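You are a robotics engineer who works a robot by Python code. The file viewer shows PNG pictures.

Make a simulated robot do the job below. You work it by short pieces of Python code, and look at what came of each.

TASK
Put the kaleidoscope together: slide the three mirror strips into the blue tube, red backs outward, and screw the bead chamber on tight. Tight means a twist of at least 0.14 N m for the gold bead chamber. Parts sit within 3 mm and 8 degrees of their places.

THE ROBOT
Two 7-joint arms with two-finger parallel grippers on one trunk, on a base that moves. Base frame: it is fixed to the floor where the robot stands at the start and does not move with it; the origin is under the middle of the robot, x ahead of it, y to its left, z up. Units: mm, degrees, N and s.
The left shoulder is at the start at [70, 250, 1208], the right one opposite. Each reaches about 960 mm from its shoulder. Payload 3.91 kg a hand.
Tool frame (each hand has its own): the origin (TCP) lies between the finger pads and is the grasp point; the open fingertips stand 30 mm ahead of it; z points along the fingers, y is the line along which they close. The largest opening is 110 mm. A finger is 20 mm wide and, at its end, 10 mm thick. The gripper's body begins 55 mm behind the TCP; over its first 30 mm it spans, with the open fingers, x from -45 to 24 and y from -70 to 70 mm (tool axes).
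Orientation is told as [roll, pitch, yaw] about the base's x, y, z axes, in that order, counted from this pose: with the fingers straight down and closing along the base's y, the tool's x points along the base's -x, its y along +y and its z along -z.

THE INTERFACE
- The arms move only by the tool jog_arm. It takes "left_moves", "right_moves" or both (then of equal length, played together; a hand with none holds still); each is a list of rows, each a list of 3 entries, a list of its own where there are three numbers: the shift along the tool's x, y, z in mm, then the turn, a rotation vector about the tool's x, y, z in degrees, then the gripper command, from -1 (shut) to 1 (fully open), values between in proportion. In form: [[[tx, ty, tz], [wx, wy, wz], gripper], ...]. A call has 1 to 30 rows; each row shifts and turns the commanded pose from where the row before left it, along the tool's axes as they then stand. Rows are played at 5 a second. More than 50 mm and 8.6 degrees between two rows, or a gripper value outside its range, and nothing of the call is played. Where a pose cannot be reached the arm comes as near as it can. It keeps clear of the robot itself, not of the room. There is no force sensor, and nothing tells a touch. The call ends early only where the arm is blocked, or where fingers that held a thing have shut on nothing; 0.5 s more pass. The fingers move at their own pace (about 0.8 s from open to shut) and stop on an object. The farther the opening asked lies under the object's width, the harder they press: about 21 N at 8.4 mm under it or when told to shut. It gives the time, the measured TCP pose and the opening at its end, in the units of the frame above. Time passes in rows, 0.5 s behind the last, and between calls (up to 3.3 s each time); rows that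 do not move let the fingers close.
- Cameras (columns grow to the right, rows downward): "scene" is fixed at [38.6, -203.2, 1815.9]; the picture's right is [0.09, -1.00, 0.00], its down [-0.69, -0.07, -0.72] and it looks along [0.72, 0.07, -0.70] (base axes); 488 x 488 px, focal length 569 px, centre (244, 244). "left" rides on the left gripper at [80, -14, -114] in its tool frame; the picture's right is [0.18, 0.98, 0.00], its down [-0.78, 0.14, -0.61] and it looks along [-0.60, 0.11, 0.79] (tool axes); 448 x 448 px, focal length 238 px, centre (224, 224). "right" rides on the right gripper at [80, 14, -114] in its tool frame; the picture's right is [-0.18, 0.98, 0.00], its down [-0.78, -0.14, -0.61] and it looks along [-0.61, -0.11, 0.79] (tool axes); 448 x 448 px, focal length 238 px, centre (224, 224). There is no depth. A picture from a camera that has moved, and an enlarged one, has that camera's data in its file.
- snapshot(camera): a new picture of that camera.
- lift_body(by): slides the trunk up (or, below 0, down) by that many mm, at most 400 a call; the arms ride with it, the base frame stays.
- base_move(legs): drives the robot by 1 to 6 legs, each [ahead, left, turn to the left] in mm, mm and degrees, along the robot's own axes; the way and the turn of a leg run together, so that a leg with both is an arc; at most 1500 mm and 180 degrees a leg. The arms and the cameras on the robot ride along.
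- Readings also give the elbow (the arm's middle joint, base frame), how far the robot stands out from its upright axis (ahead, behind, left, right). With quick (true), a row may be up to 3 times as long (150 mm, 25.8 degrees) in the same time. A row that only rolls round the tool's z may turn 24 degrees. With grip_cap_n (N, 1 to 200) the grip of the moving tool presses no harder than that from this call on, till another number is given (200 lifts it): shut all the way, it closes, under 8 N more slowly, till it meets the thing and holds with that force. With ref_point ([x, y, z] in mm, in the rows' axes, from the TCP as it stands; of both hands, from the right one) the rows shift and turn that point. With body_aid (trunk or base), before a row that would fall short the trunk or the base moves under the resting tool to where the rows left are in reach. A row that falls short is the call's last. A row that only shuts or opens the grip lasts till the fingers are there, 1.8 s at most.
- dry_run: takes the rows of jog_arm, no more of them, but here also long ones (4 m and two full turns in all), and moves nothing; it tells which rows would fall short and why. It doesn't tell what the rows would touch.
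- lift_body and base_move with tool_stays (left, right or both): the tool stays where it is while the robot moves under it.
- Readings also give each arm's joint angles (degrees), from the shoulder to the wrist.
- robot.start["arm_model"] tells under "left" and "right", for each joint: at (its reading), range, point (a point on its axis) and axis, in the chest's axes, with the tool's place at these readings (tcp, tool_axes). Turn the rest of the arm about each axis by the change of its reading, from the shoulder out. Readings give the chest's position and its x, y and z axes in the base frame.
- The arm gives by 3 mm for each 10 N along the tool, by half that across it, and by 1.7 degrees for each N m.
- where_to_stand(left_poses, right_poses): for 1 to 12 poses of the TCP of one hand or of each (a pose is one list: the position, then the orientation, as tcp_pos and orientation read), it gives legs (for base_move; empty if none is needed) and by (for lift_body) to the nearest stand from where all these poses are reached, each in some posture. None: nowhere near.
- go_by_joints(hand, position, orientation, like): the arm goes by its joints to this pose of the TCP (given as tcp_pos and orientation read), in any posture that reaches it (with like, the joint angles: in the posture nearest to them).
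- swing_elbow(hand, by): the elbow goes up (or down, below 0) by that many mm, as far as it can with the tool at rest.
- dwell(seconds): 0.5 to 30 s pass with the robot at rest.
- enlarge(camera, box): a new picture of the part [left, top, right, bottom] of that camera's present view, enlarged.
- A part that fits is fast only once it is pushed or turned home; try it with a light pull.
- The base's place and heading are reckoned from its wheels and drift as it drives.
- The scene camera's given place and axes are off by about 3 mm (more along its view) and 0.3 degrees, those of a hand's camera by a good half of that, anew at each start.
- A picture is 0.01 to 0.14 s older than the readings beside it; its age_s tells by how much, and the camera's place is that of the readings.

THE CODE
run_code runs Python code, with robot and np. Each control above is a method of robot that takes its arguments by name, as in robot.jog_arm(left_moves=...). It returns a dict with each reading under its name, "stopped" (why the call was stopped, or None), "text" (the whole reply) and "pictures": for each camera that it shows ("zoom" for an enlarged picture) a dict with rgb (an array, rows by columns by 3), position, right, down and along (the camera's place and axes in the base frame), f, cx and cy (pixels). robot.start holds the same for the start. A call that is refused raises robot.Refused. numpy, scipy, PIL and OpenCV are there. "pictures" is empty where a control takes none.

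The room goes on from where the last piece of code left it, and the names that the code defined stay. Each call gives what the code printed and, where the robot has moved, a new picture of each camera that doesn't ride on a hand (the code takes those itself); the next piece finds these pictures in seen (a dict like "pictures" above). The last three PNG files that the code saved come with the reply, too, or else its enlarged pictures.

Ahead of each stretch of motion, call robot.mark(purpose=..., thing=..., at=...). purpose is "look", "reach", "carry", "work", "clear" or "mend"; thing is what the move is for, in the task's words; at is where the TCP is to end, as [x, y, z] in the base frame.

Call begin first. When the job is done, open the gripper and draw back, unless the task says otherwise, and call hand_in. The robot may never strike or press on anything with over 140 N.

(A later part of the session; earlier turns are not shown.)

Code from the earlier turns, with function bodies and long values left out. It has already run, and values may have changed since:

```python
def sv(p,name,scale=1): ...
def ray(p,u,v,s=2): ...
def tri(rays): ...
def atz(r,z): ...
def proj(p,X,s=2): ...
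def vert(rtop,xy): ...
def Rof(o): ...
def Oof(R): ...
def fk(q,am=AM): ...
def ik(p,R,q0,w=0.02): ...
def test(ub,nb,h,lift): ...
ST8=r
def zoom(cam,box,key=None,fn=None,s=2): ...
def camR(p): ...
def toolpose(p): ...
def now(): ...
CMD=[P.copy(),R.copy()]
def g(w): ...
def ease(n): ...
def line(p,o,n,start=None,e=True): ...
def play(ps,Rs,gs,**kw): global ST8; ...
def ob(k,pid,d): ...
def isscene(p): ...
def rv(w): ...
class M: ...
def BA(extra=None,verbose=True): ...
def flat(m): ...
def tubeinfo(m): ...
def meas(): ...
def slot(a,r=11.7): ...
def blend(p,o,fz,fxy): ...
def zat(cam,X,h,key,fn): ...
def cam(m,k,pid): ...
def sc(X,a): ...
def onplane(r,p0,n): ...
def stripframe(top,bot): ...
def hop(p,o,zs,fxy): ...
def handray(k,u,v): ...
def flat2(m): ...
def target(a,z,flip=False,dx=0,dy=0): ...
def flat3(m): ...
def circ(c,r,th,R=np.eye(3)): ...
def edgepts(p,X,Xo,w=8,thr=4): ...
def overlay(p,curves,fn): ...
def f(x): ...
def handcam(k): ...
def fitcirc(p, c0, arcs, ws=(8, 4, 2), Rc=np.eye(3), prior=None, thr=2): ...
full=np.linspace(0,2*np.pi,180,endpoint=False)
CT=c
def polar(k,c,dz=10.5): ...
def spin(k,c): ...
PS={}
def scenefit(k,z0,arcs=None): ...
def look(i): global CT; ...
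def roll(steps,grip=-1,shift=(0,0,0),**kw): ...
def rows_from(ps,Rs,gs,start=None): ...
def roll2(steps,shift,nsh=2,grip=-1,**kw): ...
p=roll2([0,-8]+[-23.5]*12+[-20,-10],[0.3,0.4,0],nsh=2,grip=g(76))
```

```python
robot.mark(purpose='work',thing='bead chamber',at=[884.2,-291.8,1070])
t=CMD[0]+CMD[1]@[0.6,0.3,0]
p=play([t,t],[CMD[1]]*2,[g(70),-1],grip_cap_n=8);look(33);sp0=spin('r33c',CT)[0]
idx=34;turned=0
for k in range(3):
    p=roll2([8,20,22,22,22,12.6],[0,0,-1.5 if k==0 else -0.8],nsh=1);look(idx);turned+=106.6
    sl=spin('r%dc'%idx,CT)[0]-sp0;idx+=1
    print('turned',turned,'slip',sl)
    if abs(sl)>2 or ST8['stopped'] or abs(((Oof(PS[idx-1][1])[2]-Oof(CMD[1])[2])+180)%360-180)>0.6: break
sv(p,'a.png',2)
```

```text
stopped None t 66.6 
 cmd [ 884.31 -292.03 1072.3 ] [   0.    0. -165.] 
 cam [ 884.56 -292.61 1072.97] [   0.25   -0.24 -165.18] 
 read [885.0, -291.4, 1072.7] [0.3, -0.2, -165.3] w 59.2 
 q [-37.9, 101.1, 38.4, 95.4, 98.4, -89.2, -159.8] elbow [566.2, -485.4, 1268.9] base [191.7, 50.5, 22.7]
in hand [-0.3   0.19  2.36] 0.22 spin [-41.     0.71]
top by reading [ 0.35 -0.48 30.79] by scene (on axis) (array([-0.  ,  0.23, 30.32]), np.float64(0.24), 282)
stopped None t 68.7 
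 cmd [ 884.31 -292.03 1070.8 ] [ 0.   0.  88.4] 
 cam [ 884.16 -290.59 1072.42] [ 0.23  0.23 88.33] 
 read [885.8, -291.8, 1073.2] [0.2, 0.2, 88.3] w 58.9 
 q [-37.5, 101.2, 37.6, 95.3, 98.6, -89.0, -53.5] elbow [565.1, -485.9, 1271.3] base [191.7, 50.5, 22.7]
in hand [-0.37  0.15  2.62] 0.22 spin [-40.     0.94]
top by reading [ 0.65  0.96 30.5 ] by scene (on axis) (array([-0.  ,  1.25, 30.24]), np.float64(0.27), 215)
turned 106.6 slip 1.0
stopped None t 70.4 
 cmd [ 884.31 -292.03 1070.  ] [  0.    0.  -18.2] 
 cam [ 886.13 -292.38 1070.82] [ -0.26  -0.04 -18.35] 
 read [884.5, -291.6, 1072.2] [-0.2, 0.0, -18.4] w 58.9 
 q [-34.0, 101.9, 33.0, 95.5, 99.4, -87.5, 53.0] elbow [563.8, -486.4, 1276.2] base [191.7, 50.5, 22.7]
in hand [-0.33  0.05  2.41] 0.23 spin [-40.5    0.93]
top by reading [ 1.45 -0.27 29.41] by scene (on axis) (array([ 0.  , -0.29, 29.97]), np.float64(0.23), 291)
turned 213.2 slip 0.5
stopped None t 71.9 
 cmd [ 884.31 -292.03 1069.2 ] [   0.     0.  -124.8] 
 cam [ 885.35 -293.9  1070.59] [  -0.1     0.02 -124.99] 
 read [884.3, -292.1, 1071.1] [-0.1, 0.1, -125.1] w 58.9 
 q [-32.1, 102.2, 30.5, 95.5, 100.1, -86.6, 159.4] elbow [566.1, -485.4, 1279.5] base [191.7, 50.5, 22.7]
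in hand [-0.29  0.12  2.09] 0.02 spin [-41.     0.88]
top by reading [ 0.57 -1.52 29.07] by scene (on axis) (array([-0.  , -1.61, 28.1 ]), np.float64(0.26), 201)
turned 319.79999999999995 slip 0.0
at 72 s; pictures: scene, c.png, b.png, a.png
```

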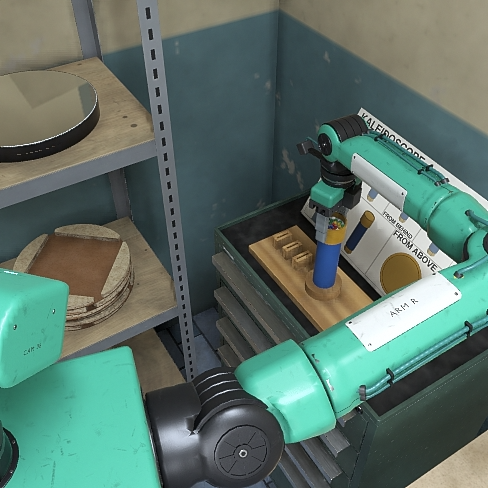

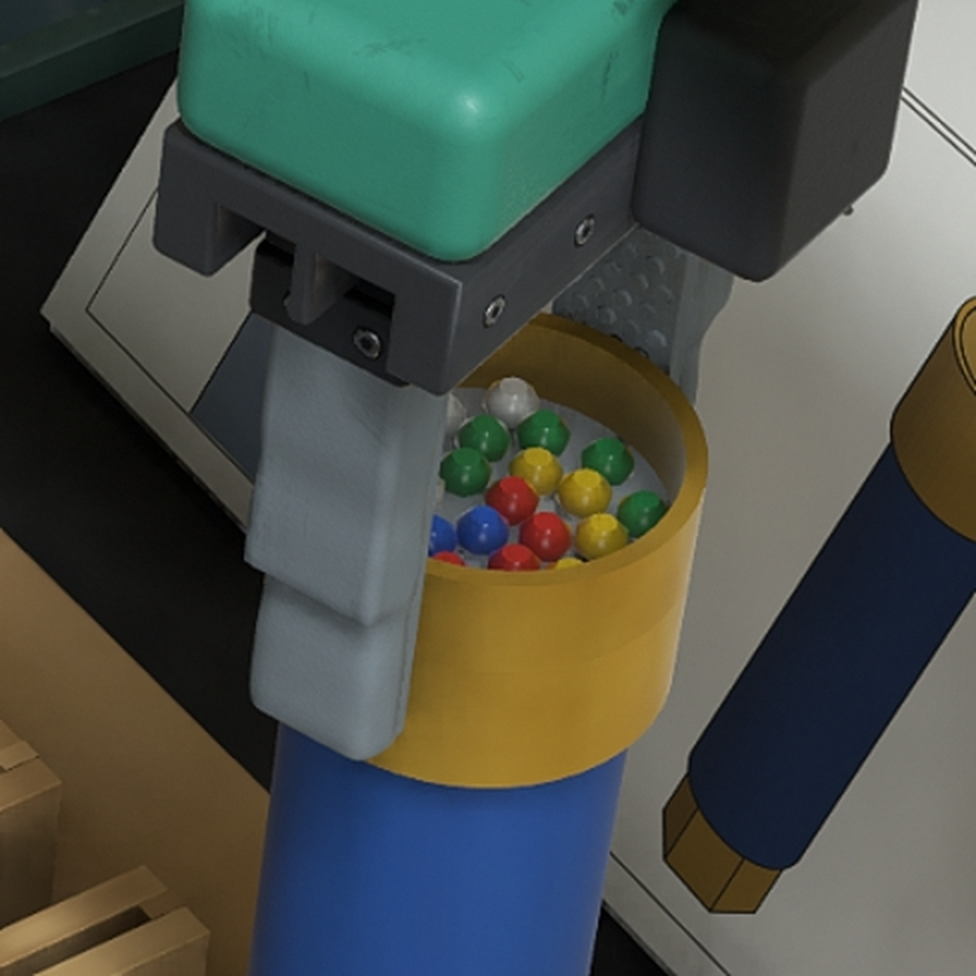

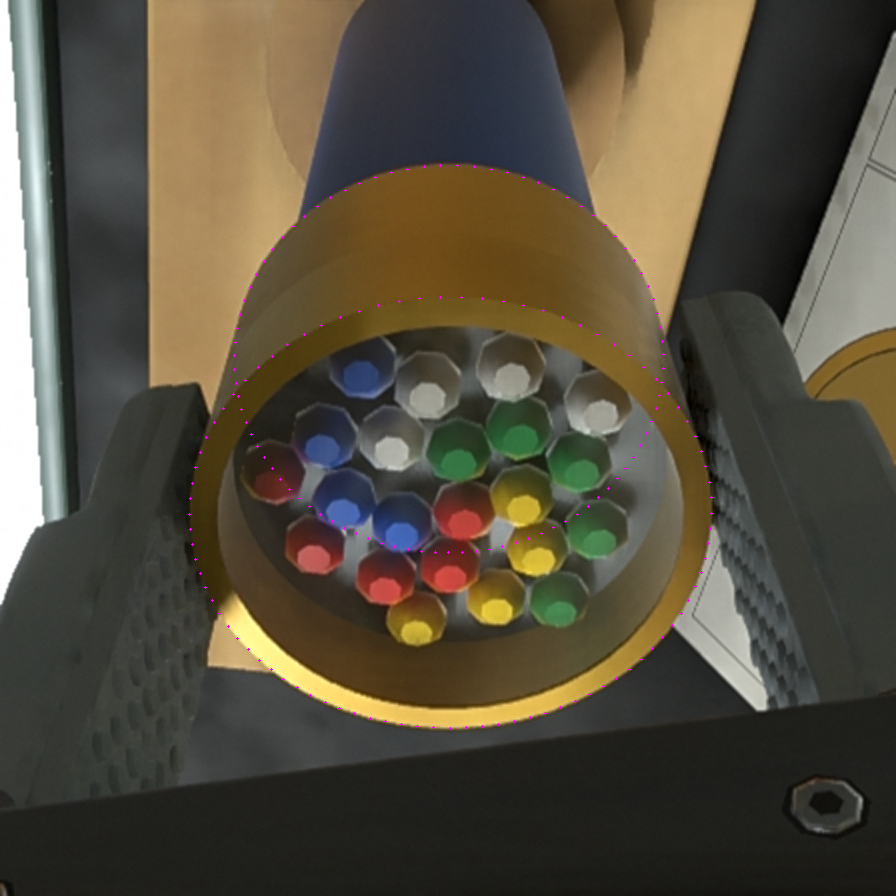

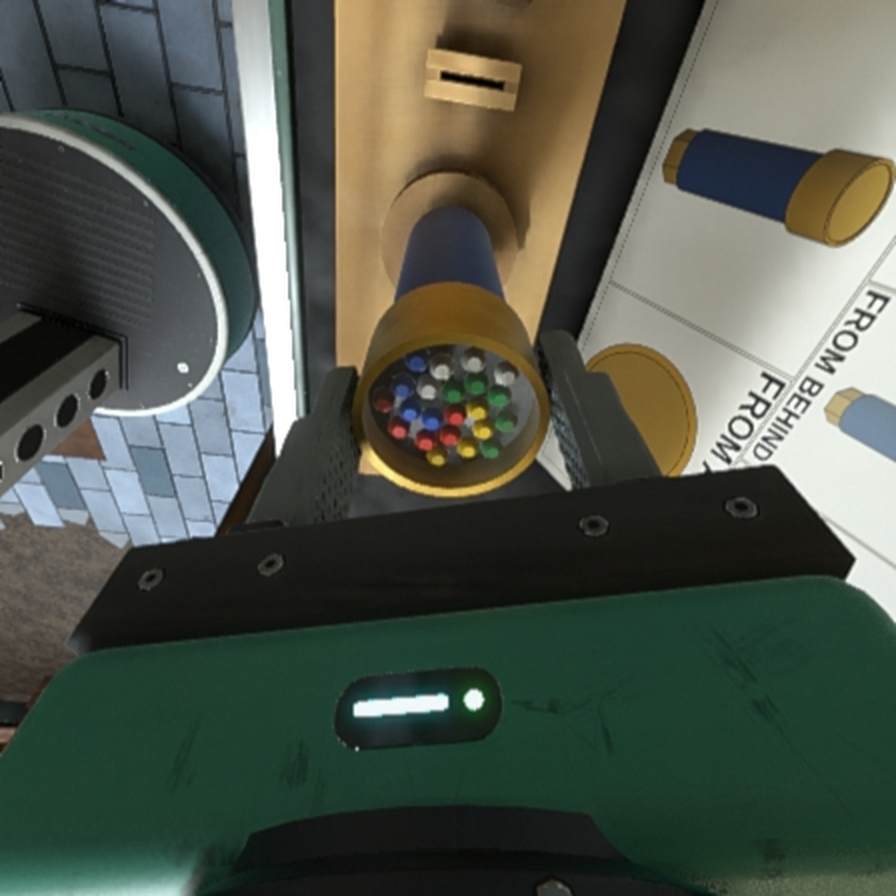

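```python
robot.mark(purpose='reach',thing='bead chamber',at=[884.2,-291.8,1070])
p=roll2([0,-8]+[-23.5]*12+[-20,-9.8],[0,0.2,0.5],nsh=2,grip=g(74));look(37);sv(p,'a.png',2)
```

```text
stopped None t 75.7 
 cmd [ 884.31 -291.83 1069.7 ] [   0.    0. -165.] 
 cam [ 883.46 -291.87 1069.12] [  -0.01   -0.22 -165.13] 
 read [884.7, -291.0, 1069.9] [0.0, -0.2, -165.2] w 74.3 
 q [-39.7, 100.5, 40.2, 95.5, 98.0, -89.3, -159.8] elbow [565.3, -485.4, 1265.3] base [191.7, 50.5, 22.7]
in hand [0.32 0.85 1.29] 0.02 spin [-82.25   0.68]
top by reading [ 0.42 -0.39 28.52] by scene (on axis) (array([-0.  , -0.16, 28.6 ]), np.float64(0.25), 276)
at 76 s; pictures: scene, c.png, b.png, a.png
```

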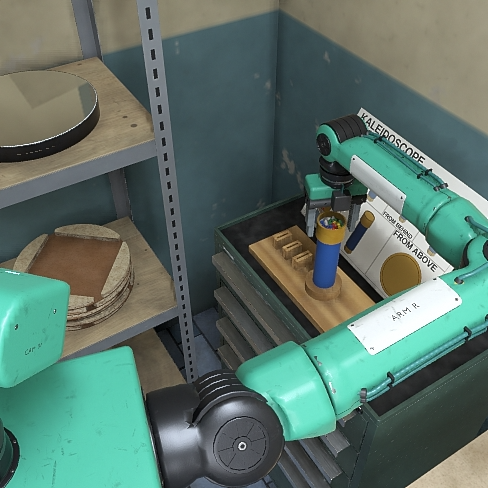

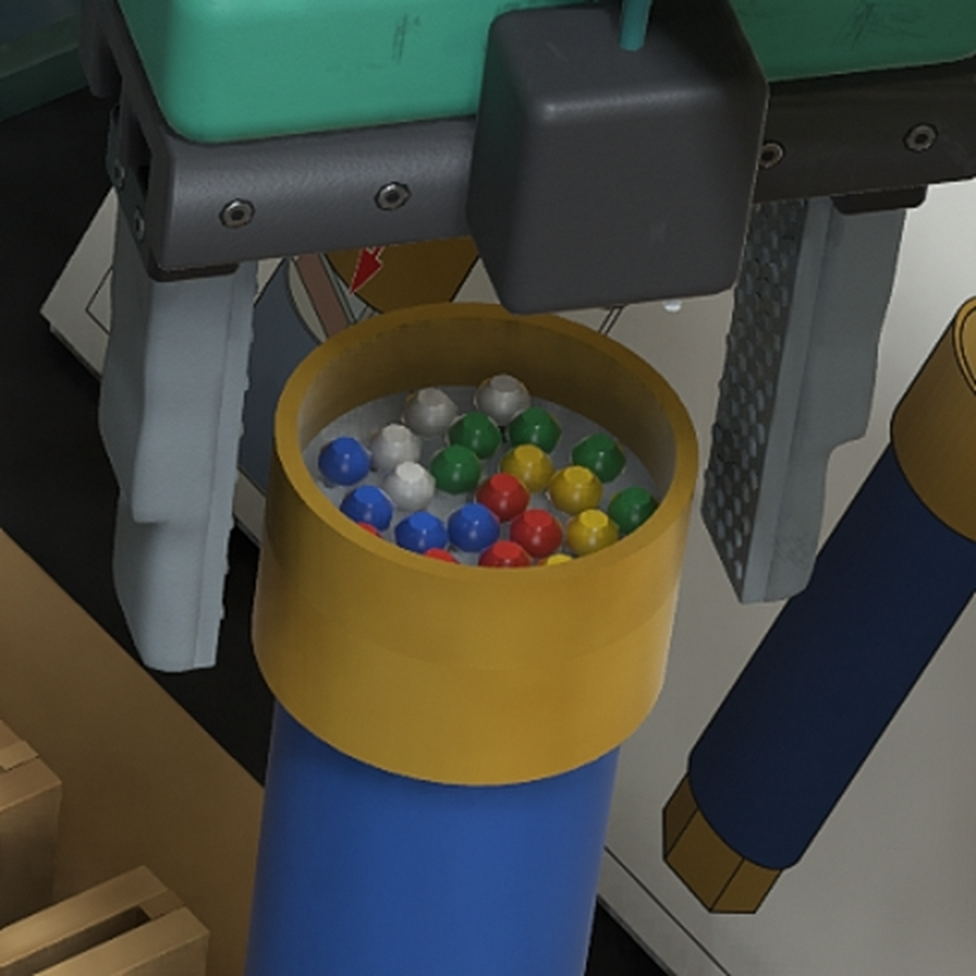

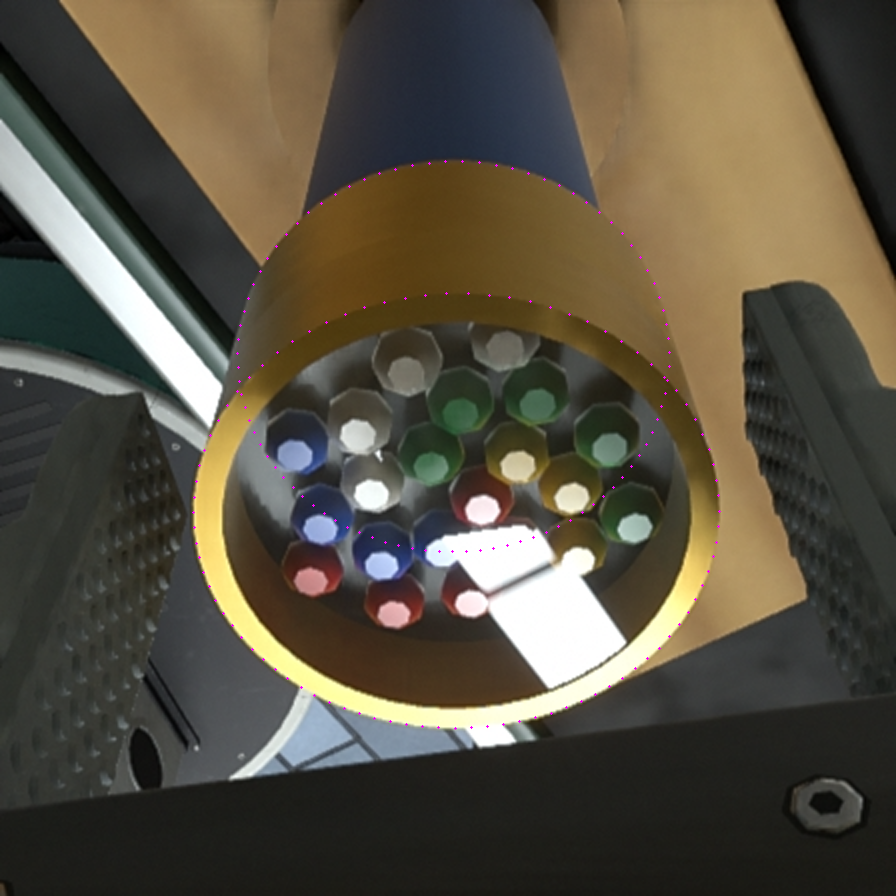

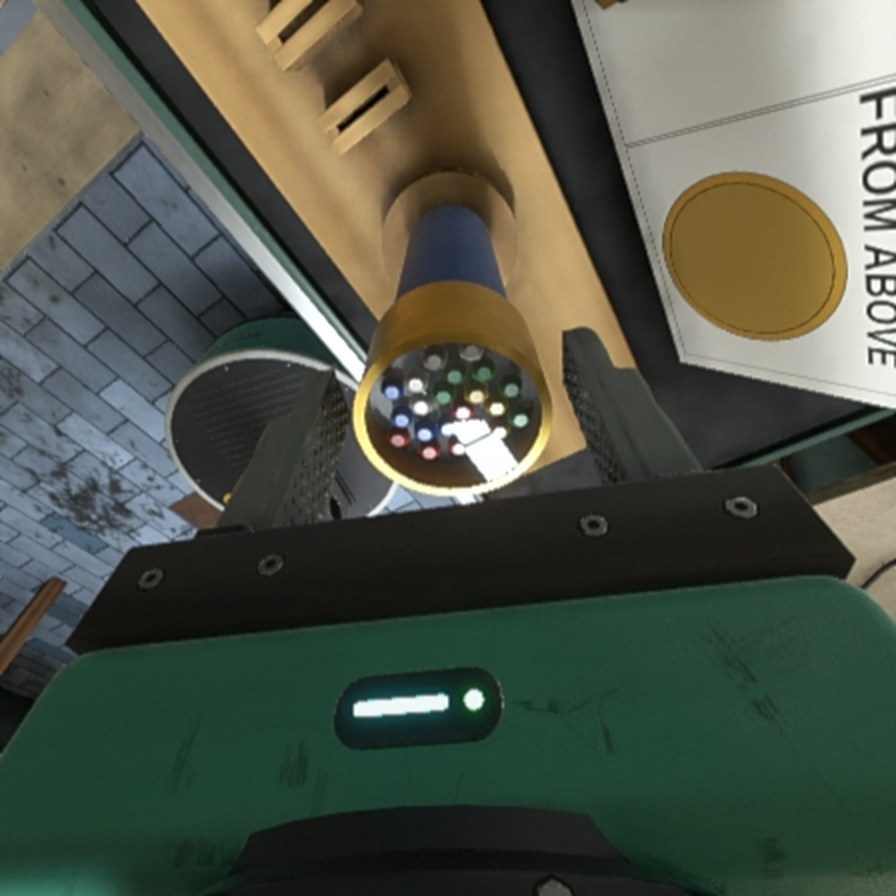

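```python
robot.mark(purpose='work',thing='bead chamber',at=[884.2,-291.8,1068])
t=CMD[0]+CMD[1]@[0.2,0.3,0]
p=play([t,t],[CMD[1]]*2,[g(68),-1],grip_cap_n=8);look(38);sp0=spin('r38c',CT)[0]
idx=39;turned=0
for k in range(4):
    p=roll2([8,20,20,20,12],[0,0,-1.0 if k==0 else -0.45],nsh=1);look(idx);turned+=80
    sl=spin('r%dc'%idx,CT)[0]-sp0;idx+=1
    lag=((Oof(PS[idx-1][1])[2]-Oof(CMD[1])[2])+180)%360-180
    print('turned',turned,'slip',sl,'lag',lag)
    if abs(sl)>2 or ST8['stopped'] or lag>0.3: break
sv(p,'a.png',2)
```

```text
stopped None t 77.5 
 cmd [ 884.58 -292.07 1069.7 ] [   0.    0. -165.] 
 cam [ 883.51 -292.13 1069.11] [  -0.01   -0.15 -165.13] 
 read [884.7, -291.2, 1069.9] [0.0, -0.2, -165.2] w 58.4 
 q [-39.5, 100.5, 40.1, 95.6, 98.0, -89.3, -159.8] elbow [565.0, -485.0, 1266.2] base [191.7, 50.5, 22.7]
in hand [0.08 0.09 1.28] 0.23 spin [-82.25   0.68]
top by reading [ 0.02  0.06 28.53] by scene (on axis) (array([-0.  ,  0.25, 28.25]), np.float64(0.26), 273)
stopped None t 79.0 
 cmd [ 884.58 -292.07 1068.7 ] [  0.   0. 115.] 
 cam [ 884.01 -290.71 1068.58] [ -0.09  -0.11 114.93] 
 read [884.6, -291.2, 1069.5] [0.0, -0.1, 114.9] w 58.1 
 q [-37.7, 100.7, 37.9, 95.7, 98.3, -88.6, -80.0] elbow [562.9, -485.0, 1266.8] base [191.7, 50.5, 22.7]
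in hand [-0.24  0.07  1.76] 0.25 spin [-81.     0.88]
top by reading [-0.04  1.03 27.59] by scene (on axis) (array([-0.  ,  1.34, 28.14]), np.float64(0.26), 192)
turned 80 slip 1.25 lag -0.08477895055597173
stopped None t 80.3 
 cmd [ 884.58 -292.07 1068.25] [ 0.  0. 35.] 
 cam [ 884.5  -290.47 1069.26] [ 0.    0.1  34.73] 
 read [884.7, -291.1, 1068.3] [0.0, 0.2, 34.8] w 58.1 
 q [-36.0, 101.2, 35.6, 95.7, 98.7, -88.1, 0.2] elbow [564.7, -488.3, 1274.1] base [191.7, 50.5, 22.7]
in hand [0.18 0.1  1.32] 0.23 spin [-80.5    0.93]
top by reading [ 0.2   0.98 27.77] by scene (on axis) (array([-0.  ,  0.2 , 28.43]), np.float64(0.25), 256)
turned 160 slip 1.75 lag -0.23518189691577618
stopped None t 81.8 
 cmd [ 884.58 -292.07 1067.8 ] [  0.   0. -45.] 
 cam [ 885.96 -292.23 1068.82] [ -0.23  -0.11 -44.97] 
 read [883.7, -293.1, 1069.2] [-0.2, 0.1, -45.0] w 58.1 
 q [-33.8, 102.1, 32.2, 95.4, 99.6, -87.0, 79.5] elbow [567.3, -485.2, 1279.0] base [191.7, 50.5, 22.7]
in hand [-0.16  0.07  1.76] 0.32 spin [-80.     0.88]
top by reading [ 0.81 -0.95 27.55] by scene (on axis) (array([ 0.  , -0.91, 28.4 ]), np.float64(0.35), 238)
turned 240 slip 2.25 lag 0.015063819348739571
at 82 s; pictures: scene, c.png, b.png, a.png
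```

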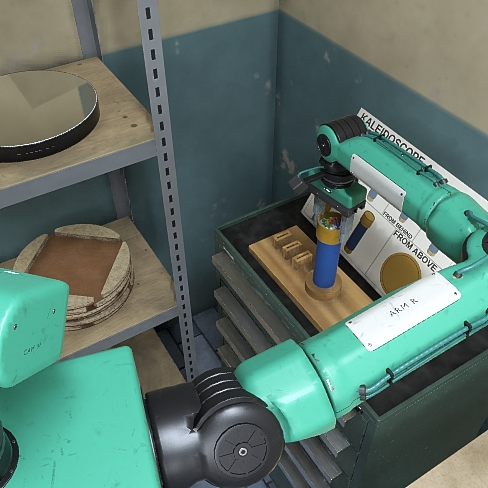

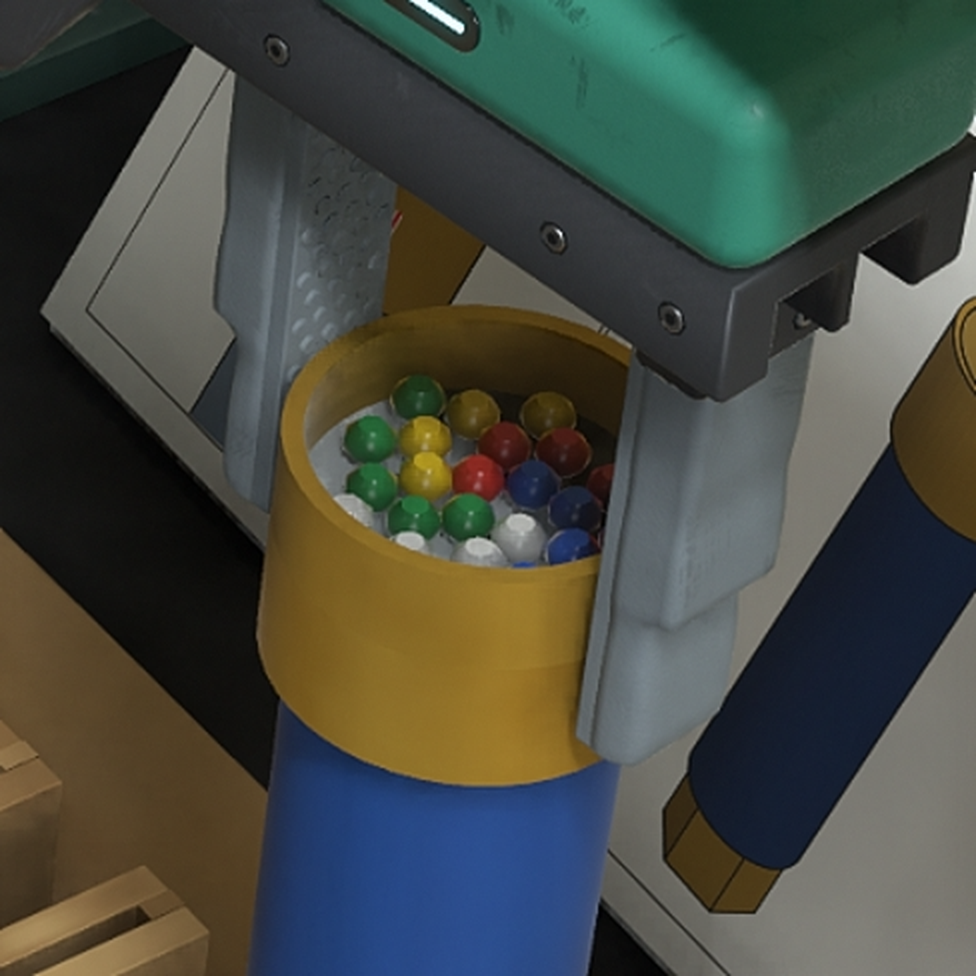

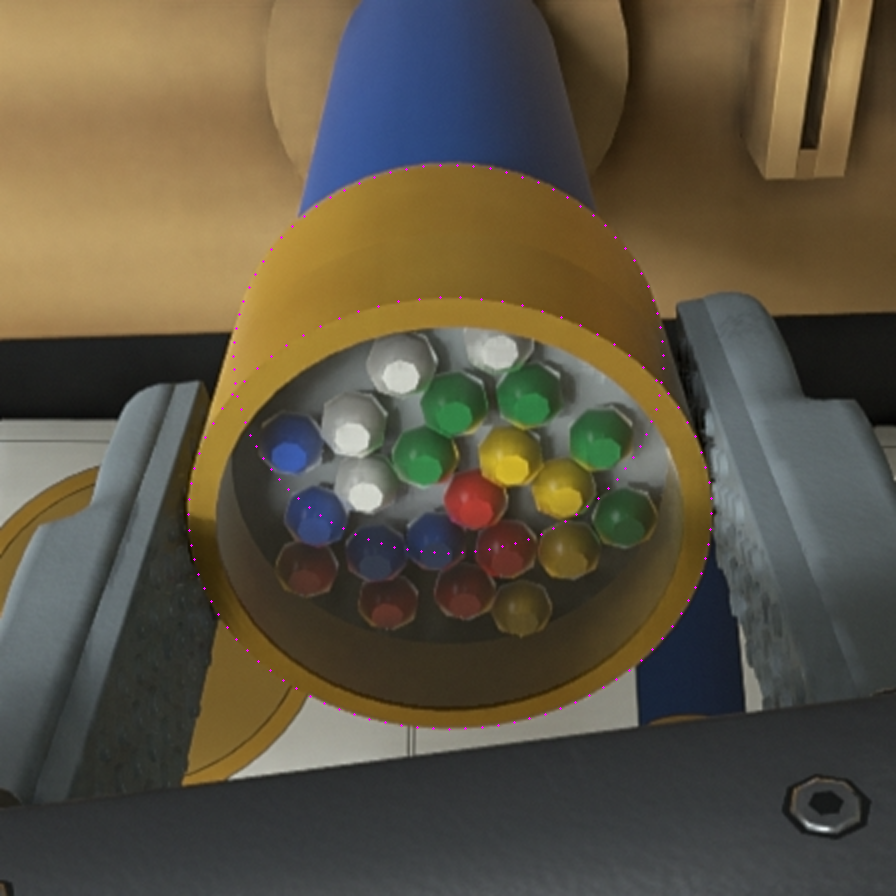

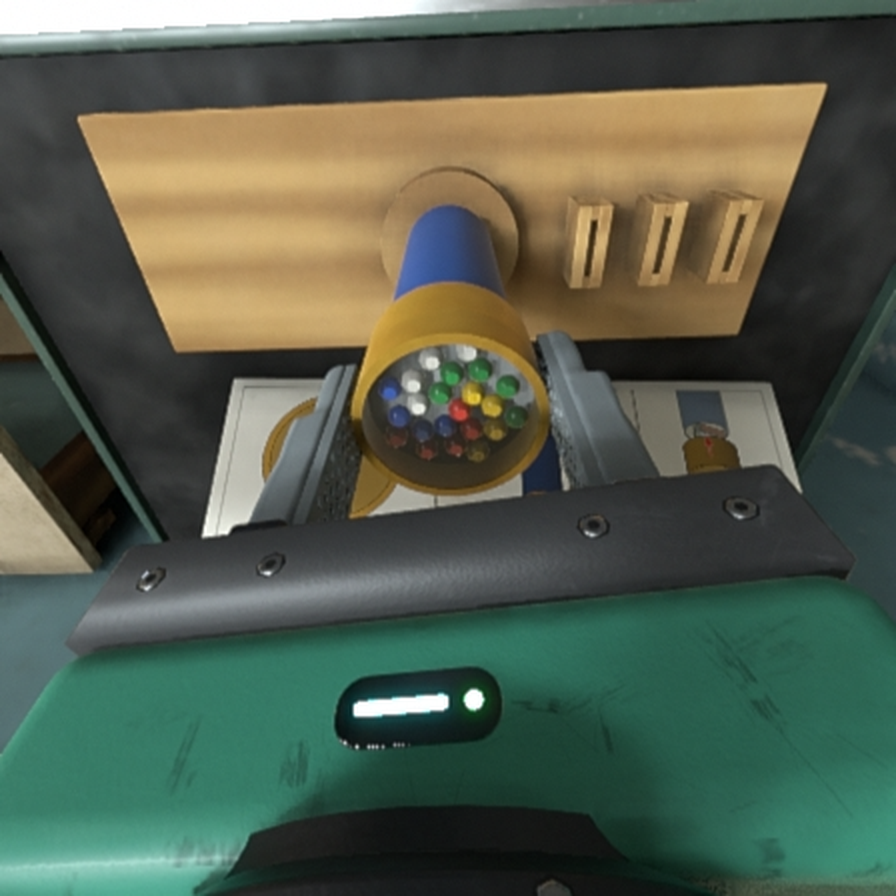

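```python
robot.mark(purpose='work',thing='bead chamber',at=[884.2,-291.8,1068])
p=roll2([8,20,20,20,12],[0,0.3,-0.3],nsh=1);look(42);sv(p,'a.png',2)
```

```text
stopped None t 83.5 
 cmd [ 884.58 -291.77 1067.5 ] [   0.    0. -125.] 
 cam [ 883.42 -291.48 1067.7 ] [  -0.1    -0.19 -125.17] 
 read [885.4, -291.1, 1068.3] [0.0, 0.0, -125.2] w 58.1 
 q [-32.3, 102.5, 30.3, 95.6, 100.1, -86.4, 159.8] elbow [567.5, -484.7, 1280.9] base [191.7, 50.5, 22.7]
in hand [0.17 0.09 1.3 ] 0.22 spin [-80.25   0.85]
top by reading [ 0.4   0.58 27.01] by scene (on axis) (array([-0.  , -0.27, 26.87]), np.float64(0.25), 208)
at 84 s; pictures: scene, c.png, b.png, a.png
```

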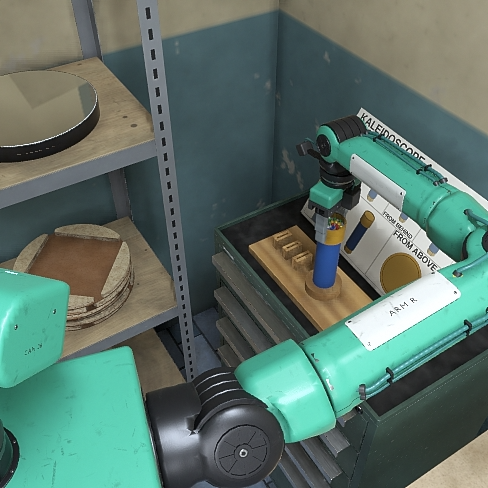

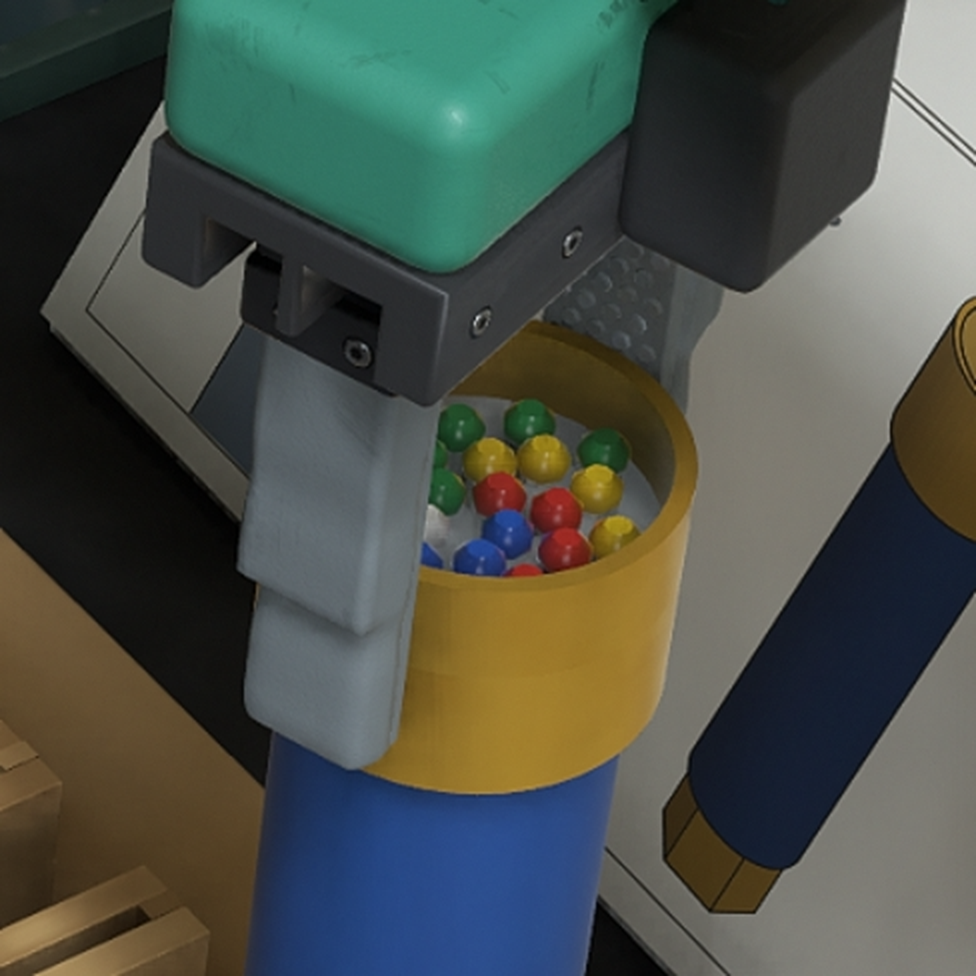

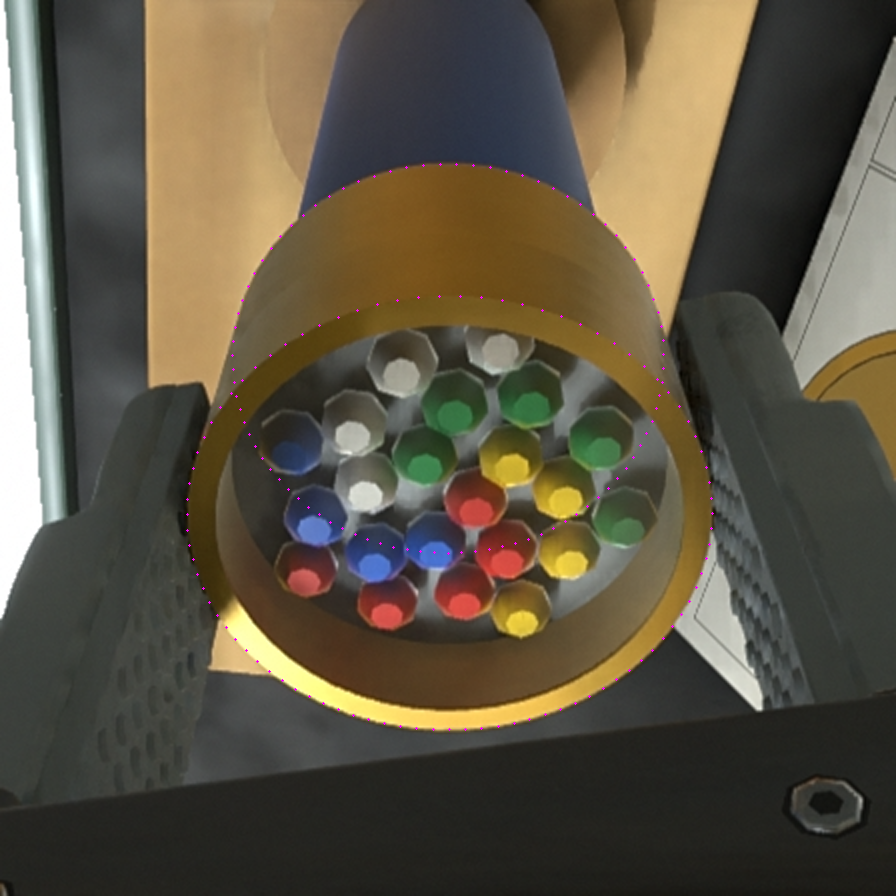

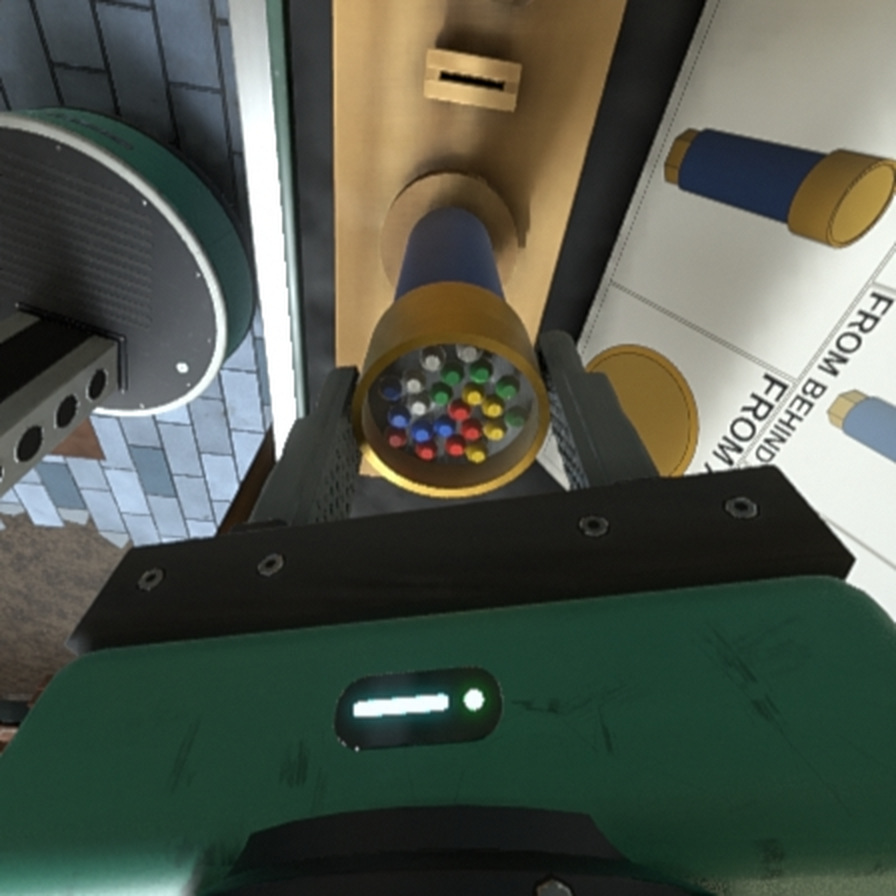

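```python
robot.mark(purpose='reach',thing='bead chamber',at=[884.2,-291.8,1068])
p=roll2([0,-8]+[-23.5]*12+[-20,-10],[0,-0.3,0.5],nsh=2,grip=g(74));look(43)
```

```text
stopped None t 87.7 
 cmd [ 884.58 -292.07 1068.  ] [   0.    0. -165.] 
 cam [ 883.81 -292.16 1068.56] [   0.07   -0.13 -164.92] 
 read [885.2, -292.7, 1070.2] [0.0, 0.0, -165.1] w 74.0 
 q [-37.8, 101.0, 37.7, 95.5, 98.4, -88.5, -160.1] elbow [563.4, -486.7, 1268.6] base [191.7, 50.5, 22.7]
in hand [-0.06  0.31  2.35] 0.05 spin [-121.5     0.73]
top by reading [ 0.34 -0.96 27.34] by scene (on axis) (array([-0.  , -0.21, 26.82]), np.float64(0.24), 281)
at 88 s; pictures: scene, c.png, b.png
```

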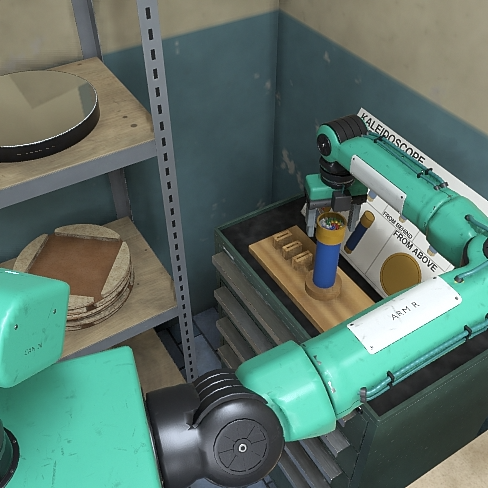

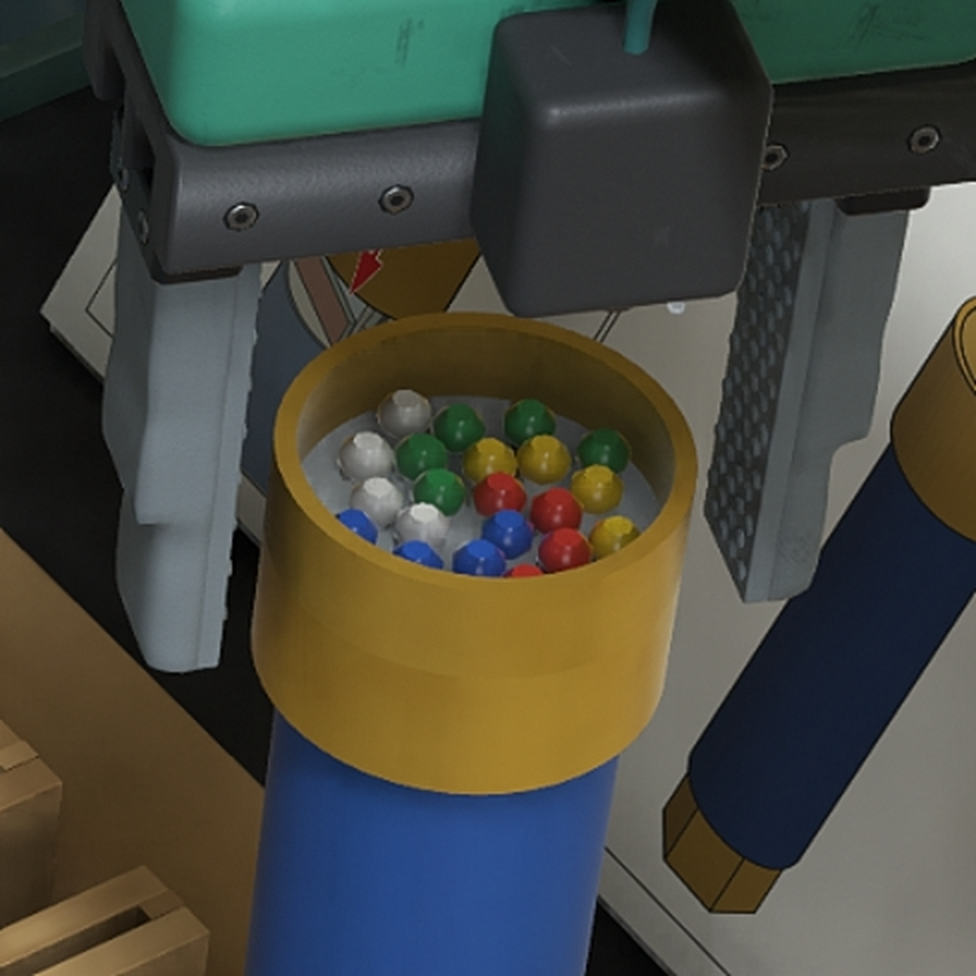

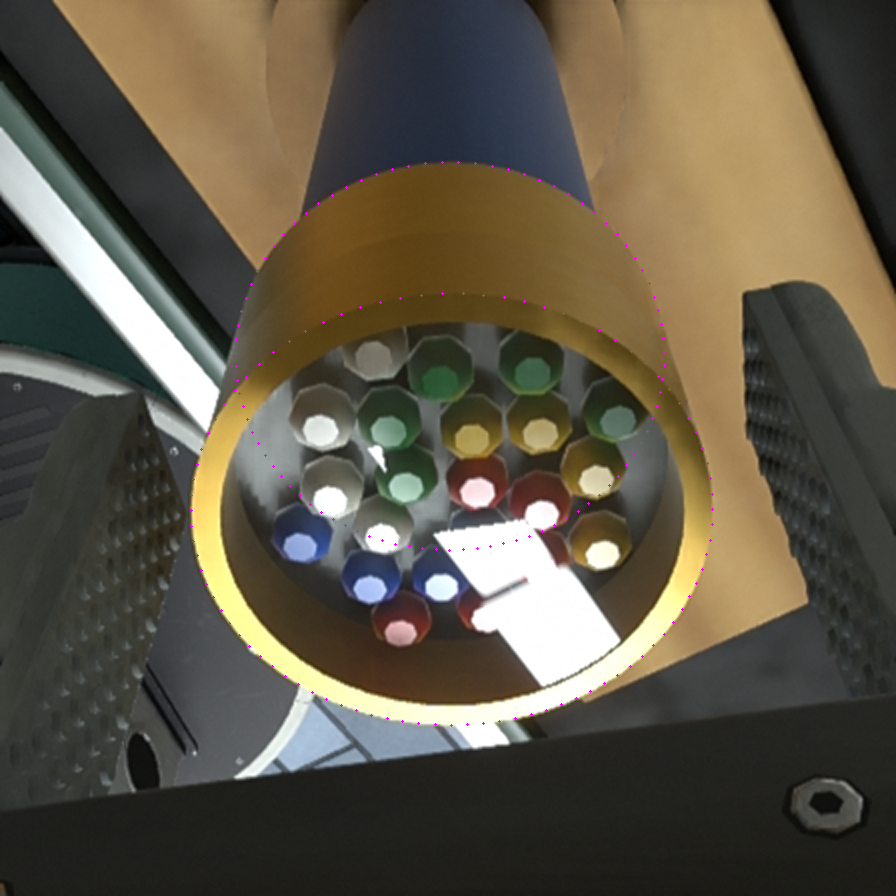

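```python
robot.mark(purpose='work',thing='bead chamber',at=[884.2,-291.8,1067])
t=CMD[0].copy()
p=play([t],[CMD[1]],[-1],grip_cap_n=8);look(44);sp0=spin('r44c',CT)[0]
idx=45;turned=0
for k in range(5):
    p=roll2([8,16,16,16,8],[0,0,-0.7 if k==0 else -0.35],nsh=1);look(idx);turned+=64
    sl=spin('r%dc'%idx,CT)[0]-sp0;idx+=1
    lag=((Oof(PS[idx-1][1])[2]-Oof(CMD[1])[2])+180)%360-180
    print('turned',turned,'slip',sl,'lag',lag)
    if sl<-3 or ST8['stopped'] or lag>0.25: break
sv(p,'a.png',2)
```

```text
stopped None t 89.4 
 cmd [ 884.58 -292.07 1068.  ] [   0.    0. -165.] 
 cam [ 885.32 -292.39 1068.28] [  -0.28   -0.29 -164.92] 
 read [884.8, -293.0, 1070.0] [-0.2, -0.2, -164.9] w 59.5 
 q [-37.8, 100.9, 37.7, 95.3, 98.7, -88.5, -160.4] elbow [565.0, -486.3, 1269.3] base [191.7, 50.5, 22.7]
in hand [-0.37  0.04  2.57] 0.24 spin [-121.5     0.72]
top by reading [ 0.52 -1.03 26.88] by scene (on axis) (array([-0.  , -0.19, 26.46]), np.float64(0.25), 280)
stopped None t 90.8 
 cmd [ 884.58 -292.07 1067.3 ] [  0.   0. 131.] 
 cam [ 883.92 -292.17 1069.  ] [ -0.02   0.   130.84] 
 read [884.9, -292.9, 1068.6] [0.1, 0.2, 130.8] w 59.5 
 q [-37.7, 100.9, 37.6, 95.4, 98.3, -88.4, -96.1] elbow [565.0, -486.3, 1269.3] base [191.7, 50.5, 22.7]
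in hand [-0.16  0.16  2.35] 0.03 spin [-120.75    0.86]
top by reading [ 0.   -0.73 26.76] by scene (on axis) (array([-0.  ,  0.37, 26.56]), np.float64(0.24), 241)
turned 64 slip 0.75 lag -0.1803048099181126
stopped None t 92.3 
 cmd [ 884.58 -292.07 1066.95] [ 0.  0. 67.] 
 cam [ 885.18 -290.07 1066.82] [ 0.03  0.34 66.97] 
 read [885.1, -290.8, 1068.1] [-0.1, 0.3, 67.0] w 59.3 
 q [-36.8, 101.2, 36.1, 95.6, 98.5, -88.0, -32.1] elbow [567.4, -487.3, 1272.1] base [191.7, 50.5, 22.7]
in hand [1.63 0.1  0.92] 0.26 spin [-126.5     0.91]
top by reading [ 0.22 -0.11 26.86] by scene (on axis) (array([-0.  , -0.19, 26.16]), np.float64(0.25), 195)
turned 128 slip -5.0 lag -0.014695557218118438
at 92 s; pictures: scene, c.png, b.png, a.png
```

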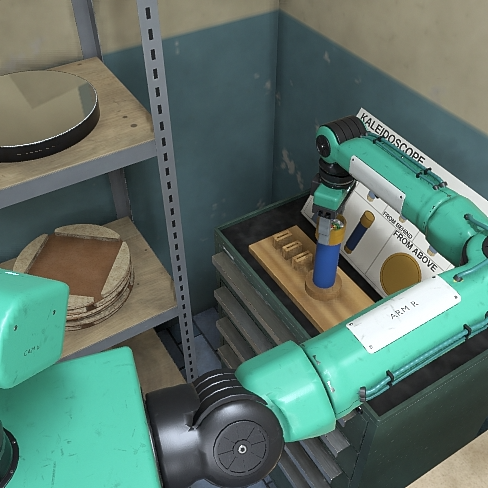

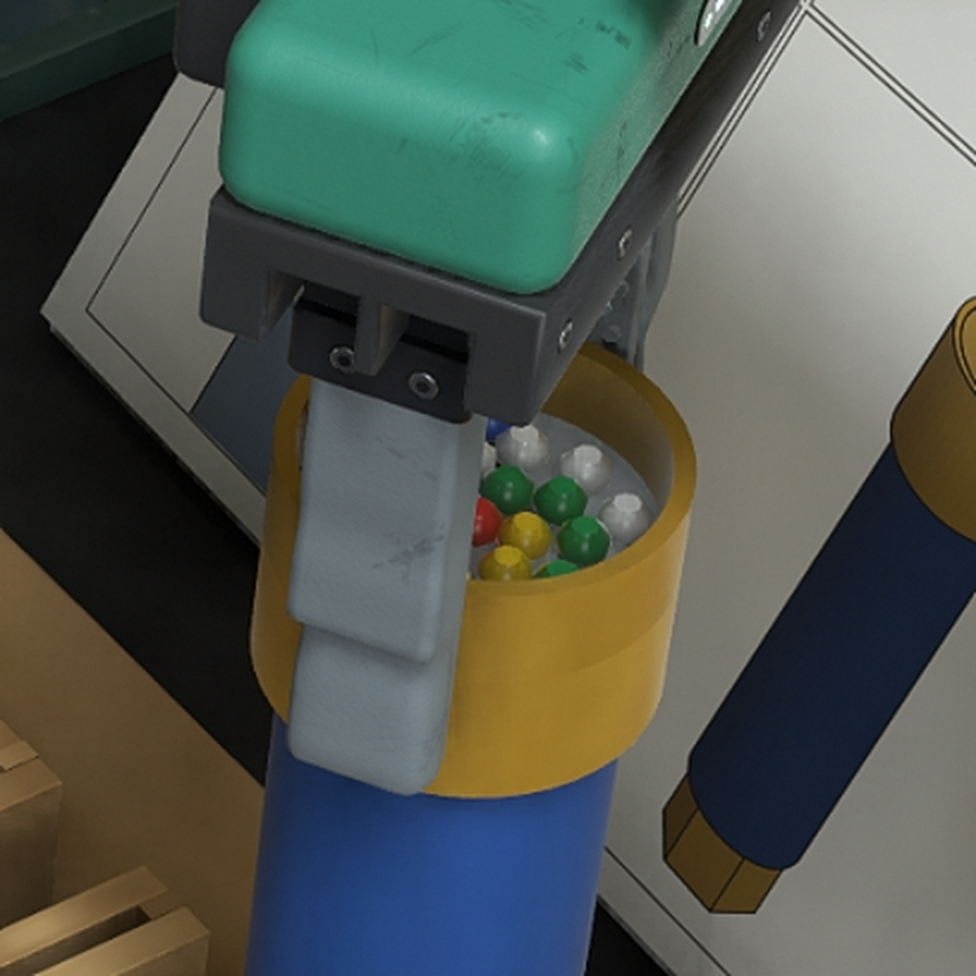

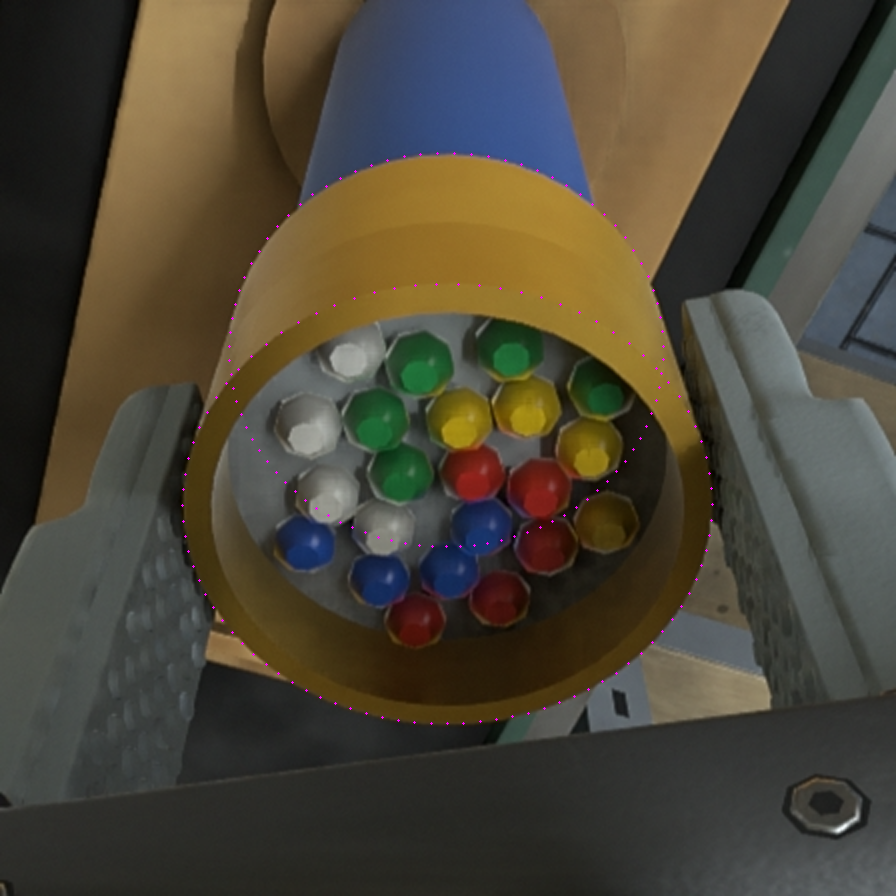

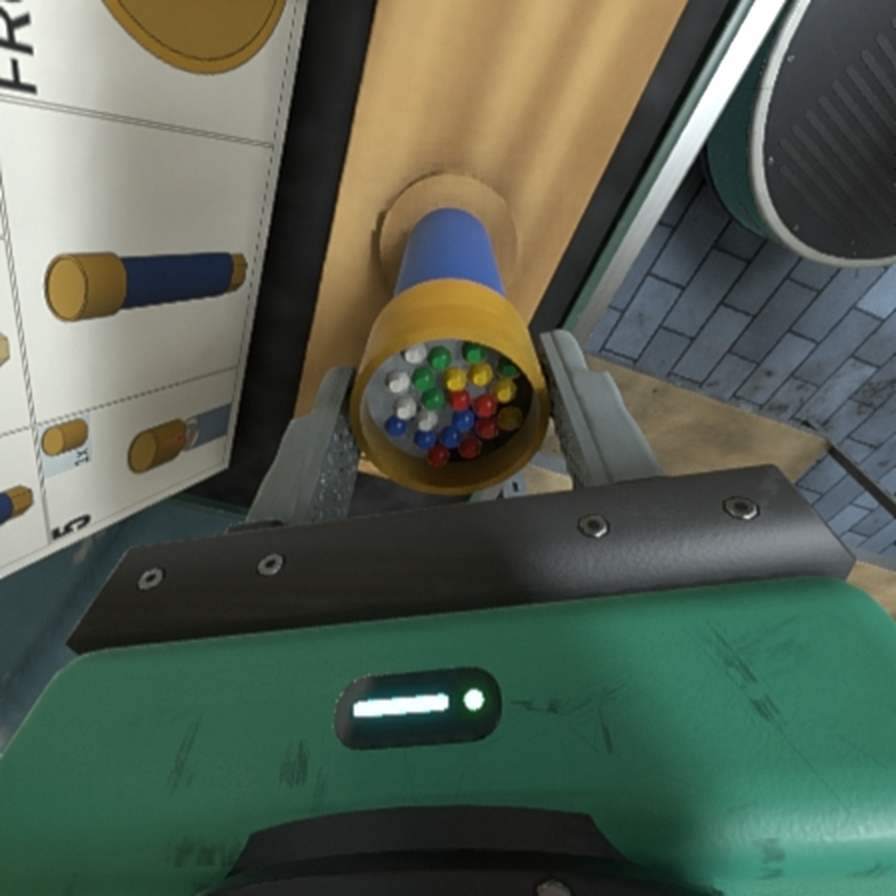

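```python
def world_angle(i): return -Oof(PS[i][1])[2]+spin('r%dc'%i,fitcirc(handcam('r%dc'%i),CT,[(0,29,full)])[0])[0]
a46=world_angle(46)
robot.mark(purpose='work',thing='bead chamber',at=[884.2,-291.8,1067])
p=roll2([4,4,4,4],[0,-0.3,0],nsh=1);look(47)
print('chamber moved',world_angle(47)-a46,'lag',Oof(PS[47][1])[2]-Oof(CMD[1])[2])
```

```text
stopped None t 93.5 
 cmd [ 884.58 -292.37 1066.95] [ 0.  0. 51.] 
 cam [ 884.05 -292.29 1066.57] [ 0.08  0.08 51.78] 
 read [885.8, -292.7, 1066.4] [0.1, 0.2, 51.6] w 58.0 
 q [-36.0, 101.3, 35.1, 95.5, 98.9, -87.8, -17.1] elbow [565.3, -488.2, 1272.1] base [191.7, 50.5, 22.7]
in hand [0.45 0.22 0.13] 0.23 spin [-140.      0.91]
top by reading [ 0.3  -0.93 26.66] by scene (on axis) (array([-0.  , -0.26, 26.52]), np.float64(0.25), 214)
chamber moved 1.7955568285042318 lag 0.6897476142776355
at 94 s; pictures: scene, c.png, b.png
```

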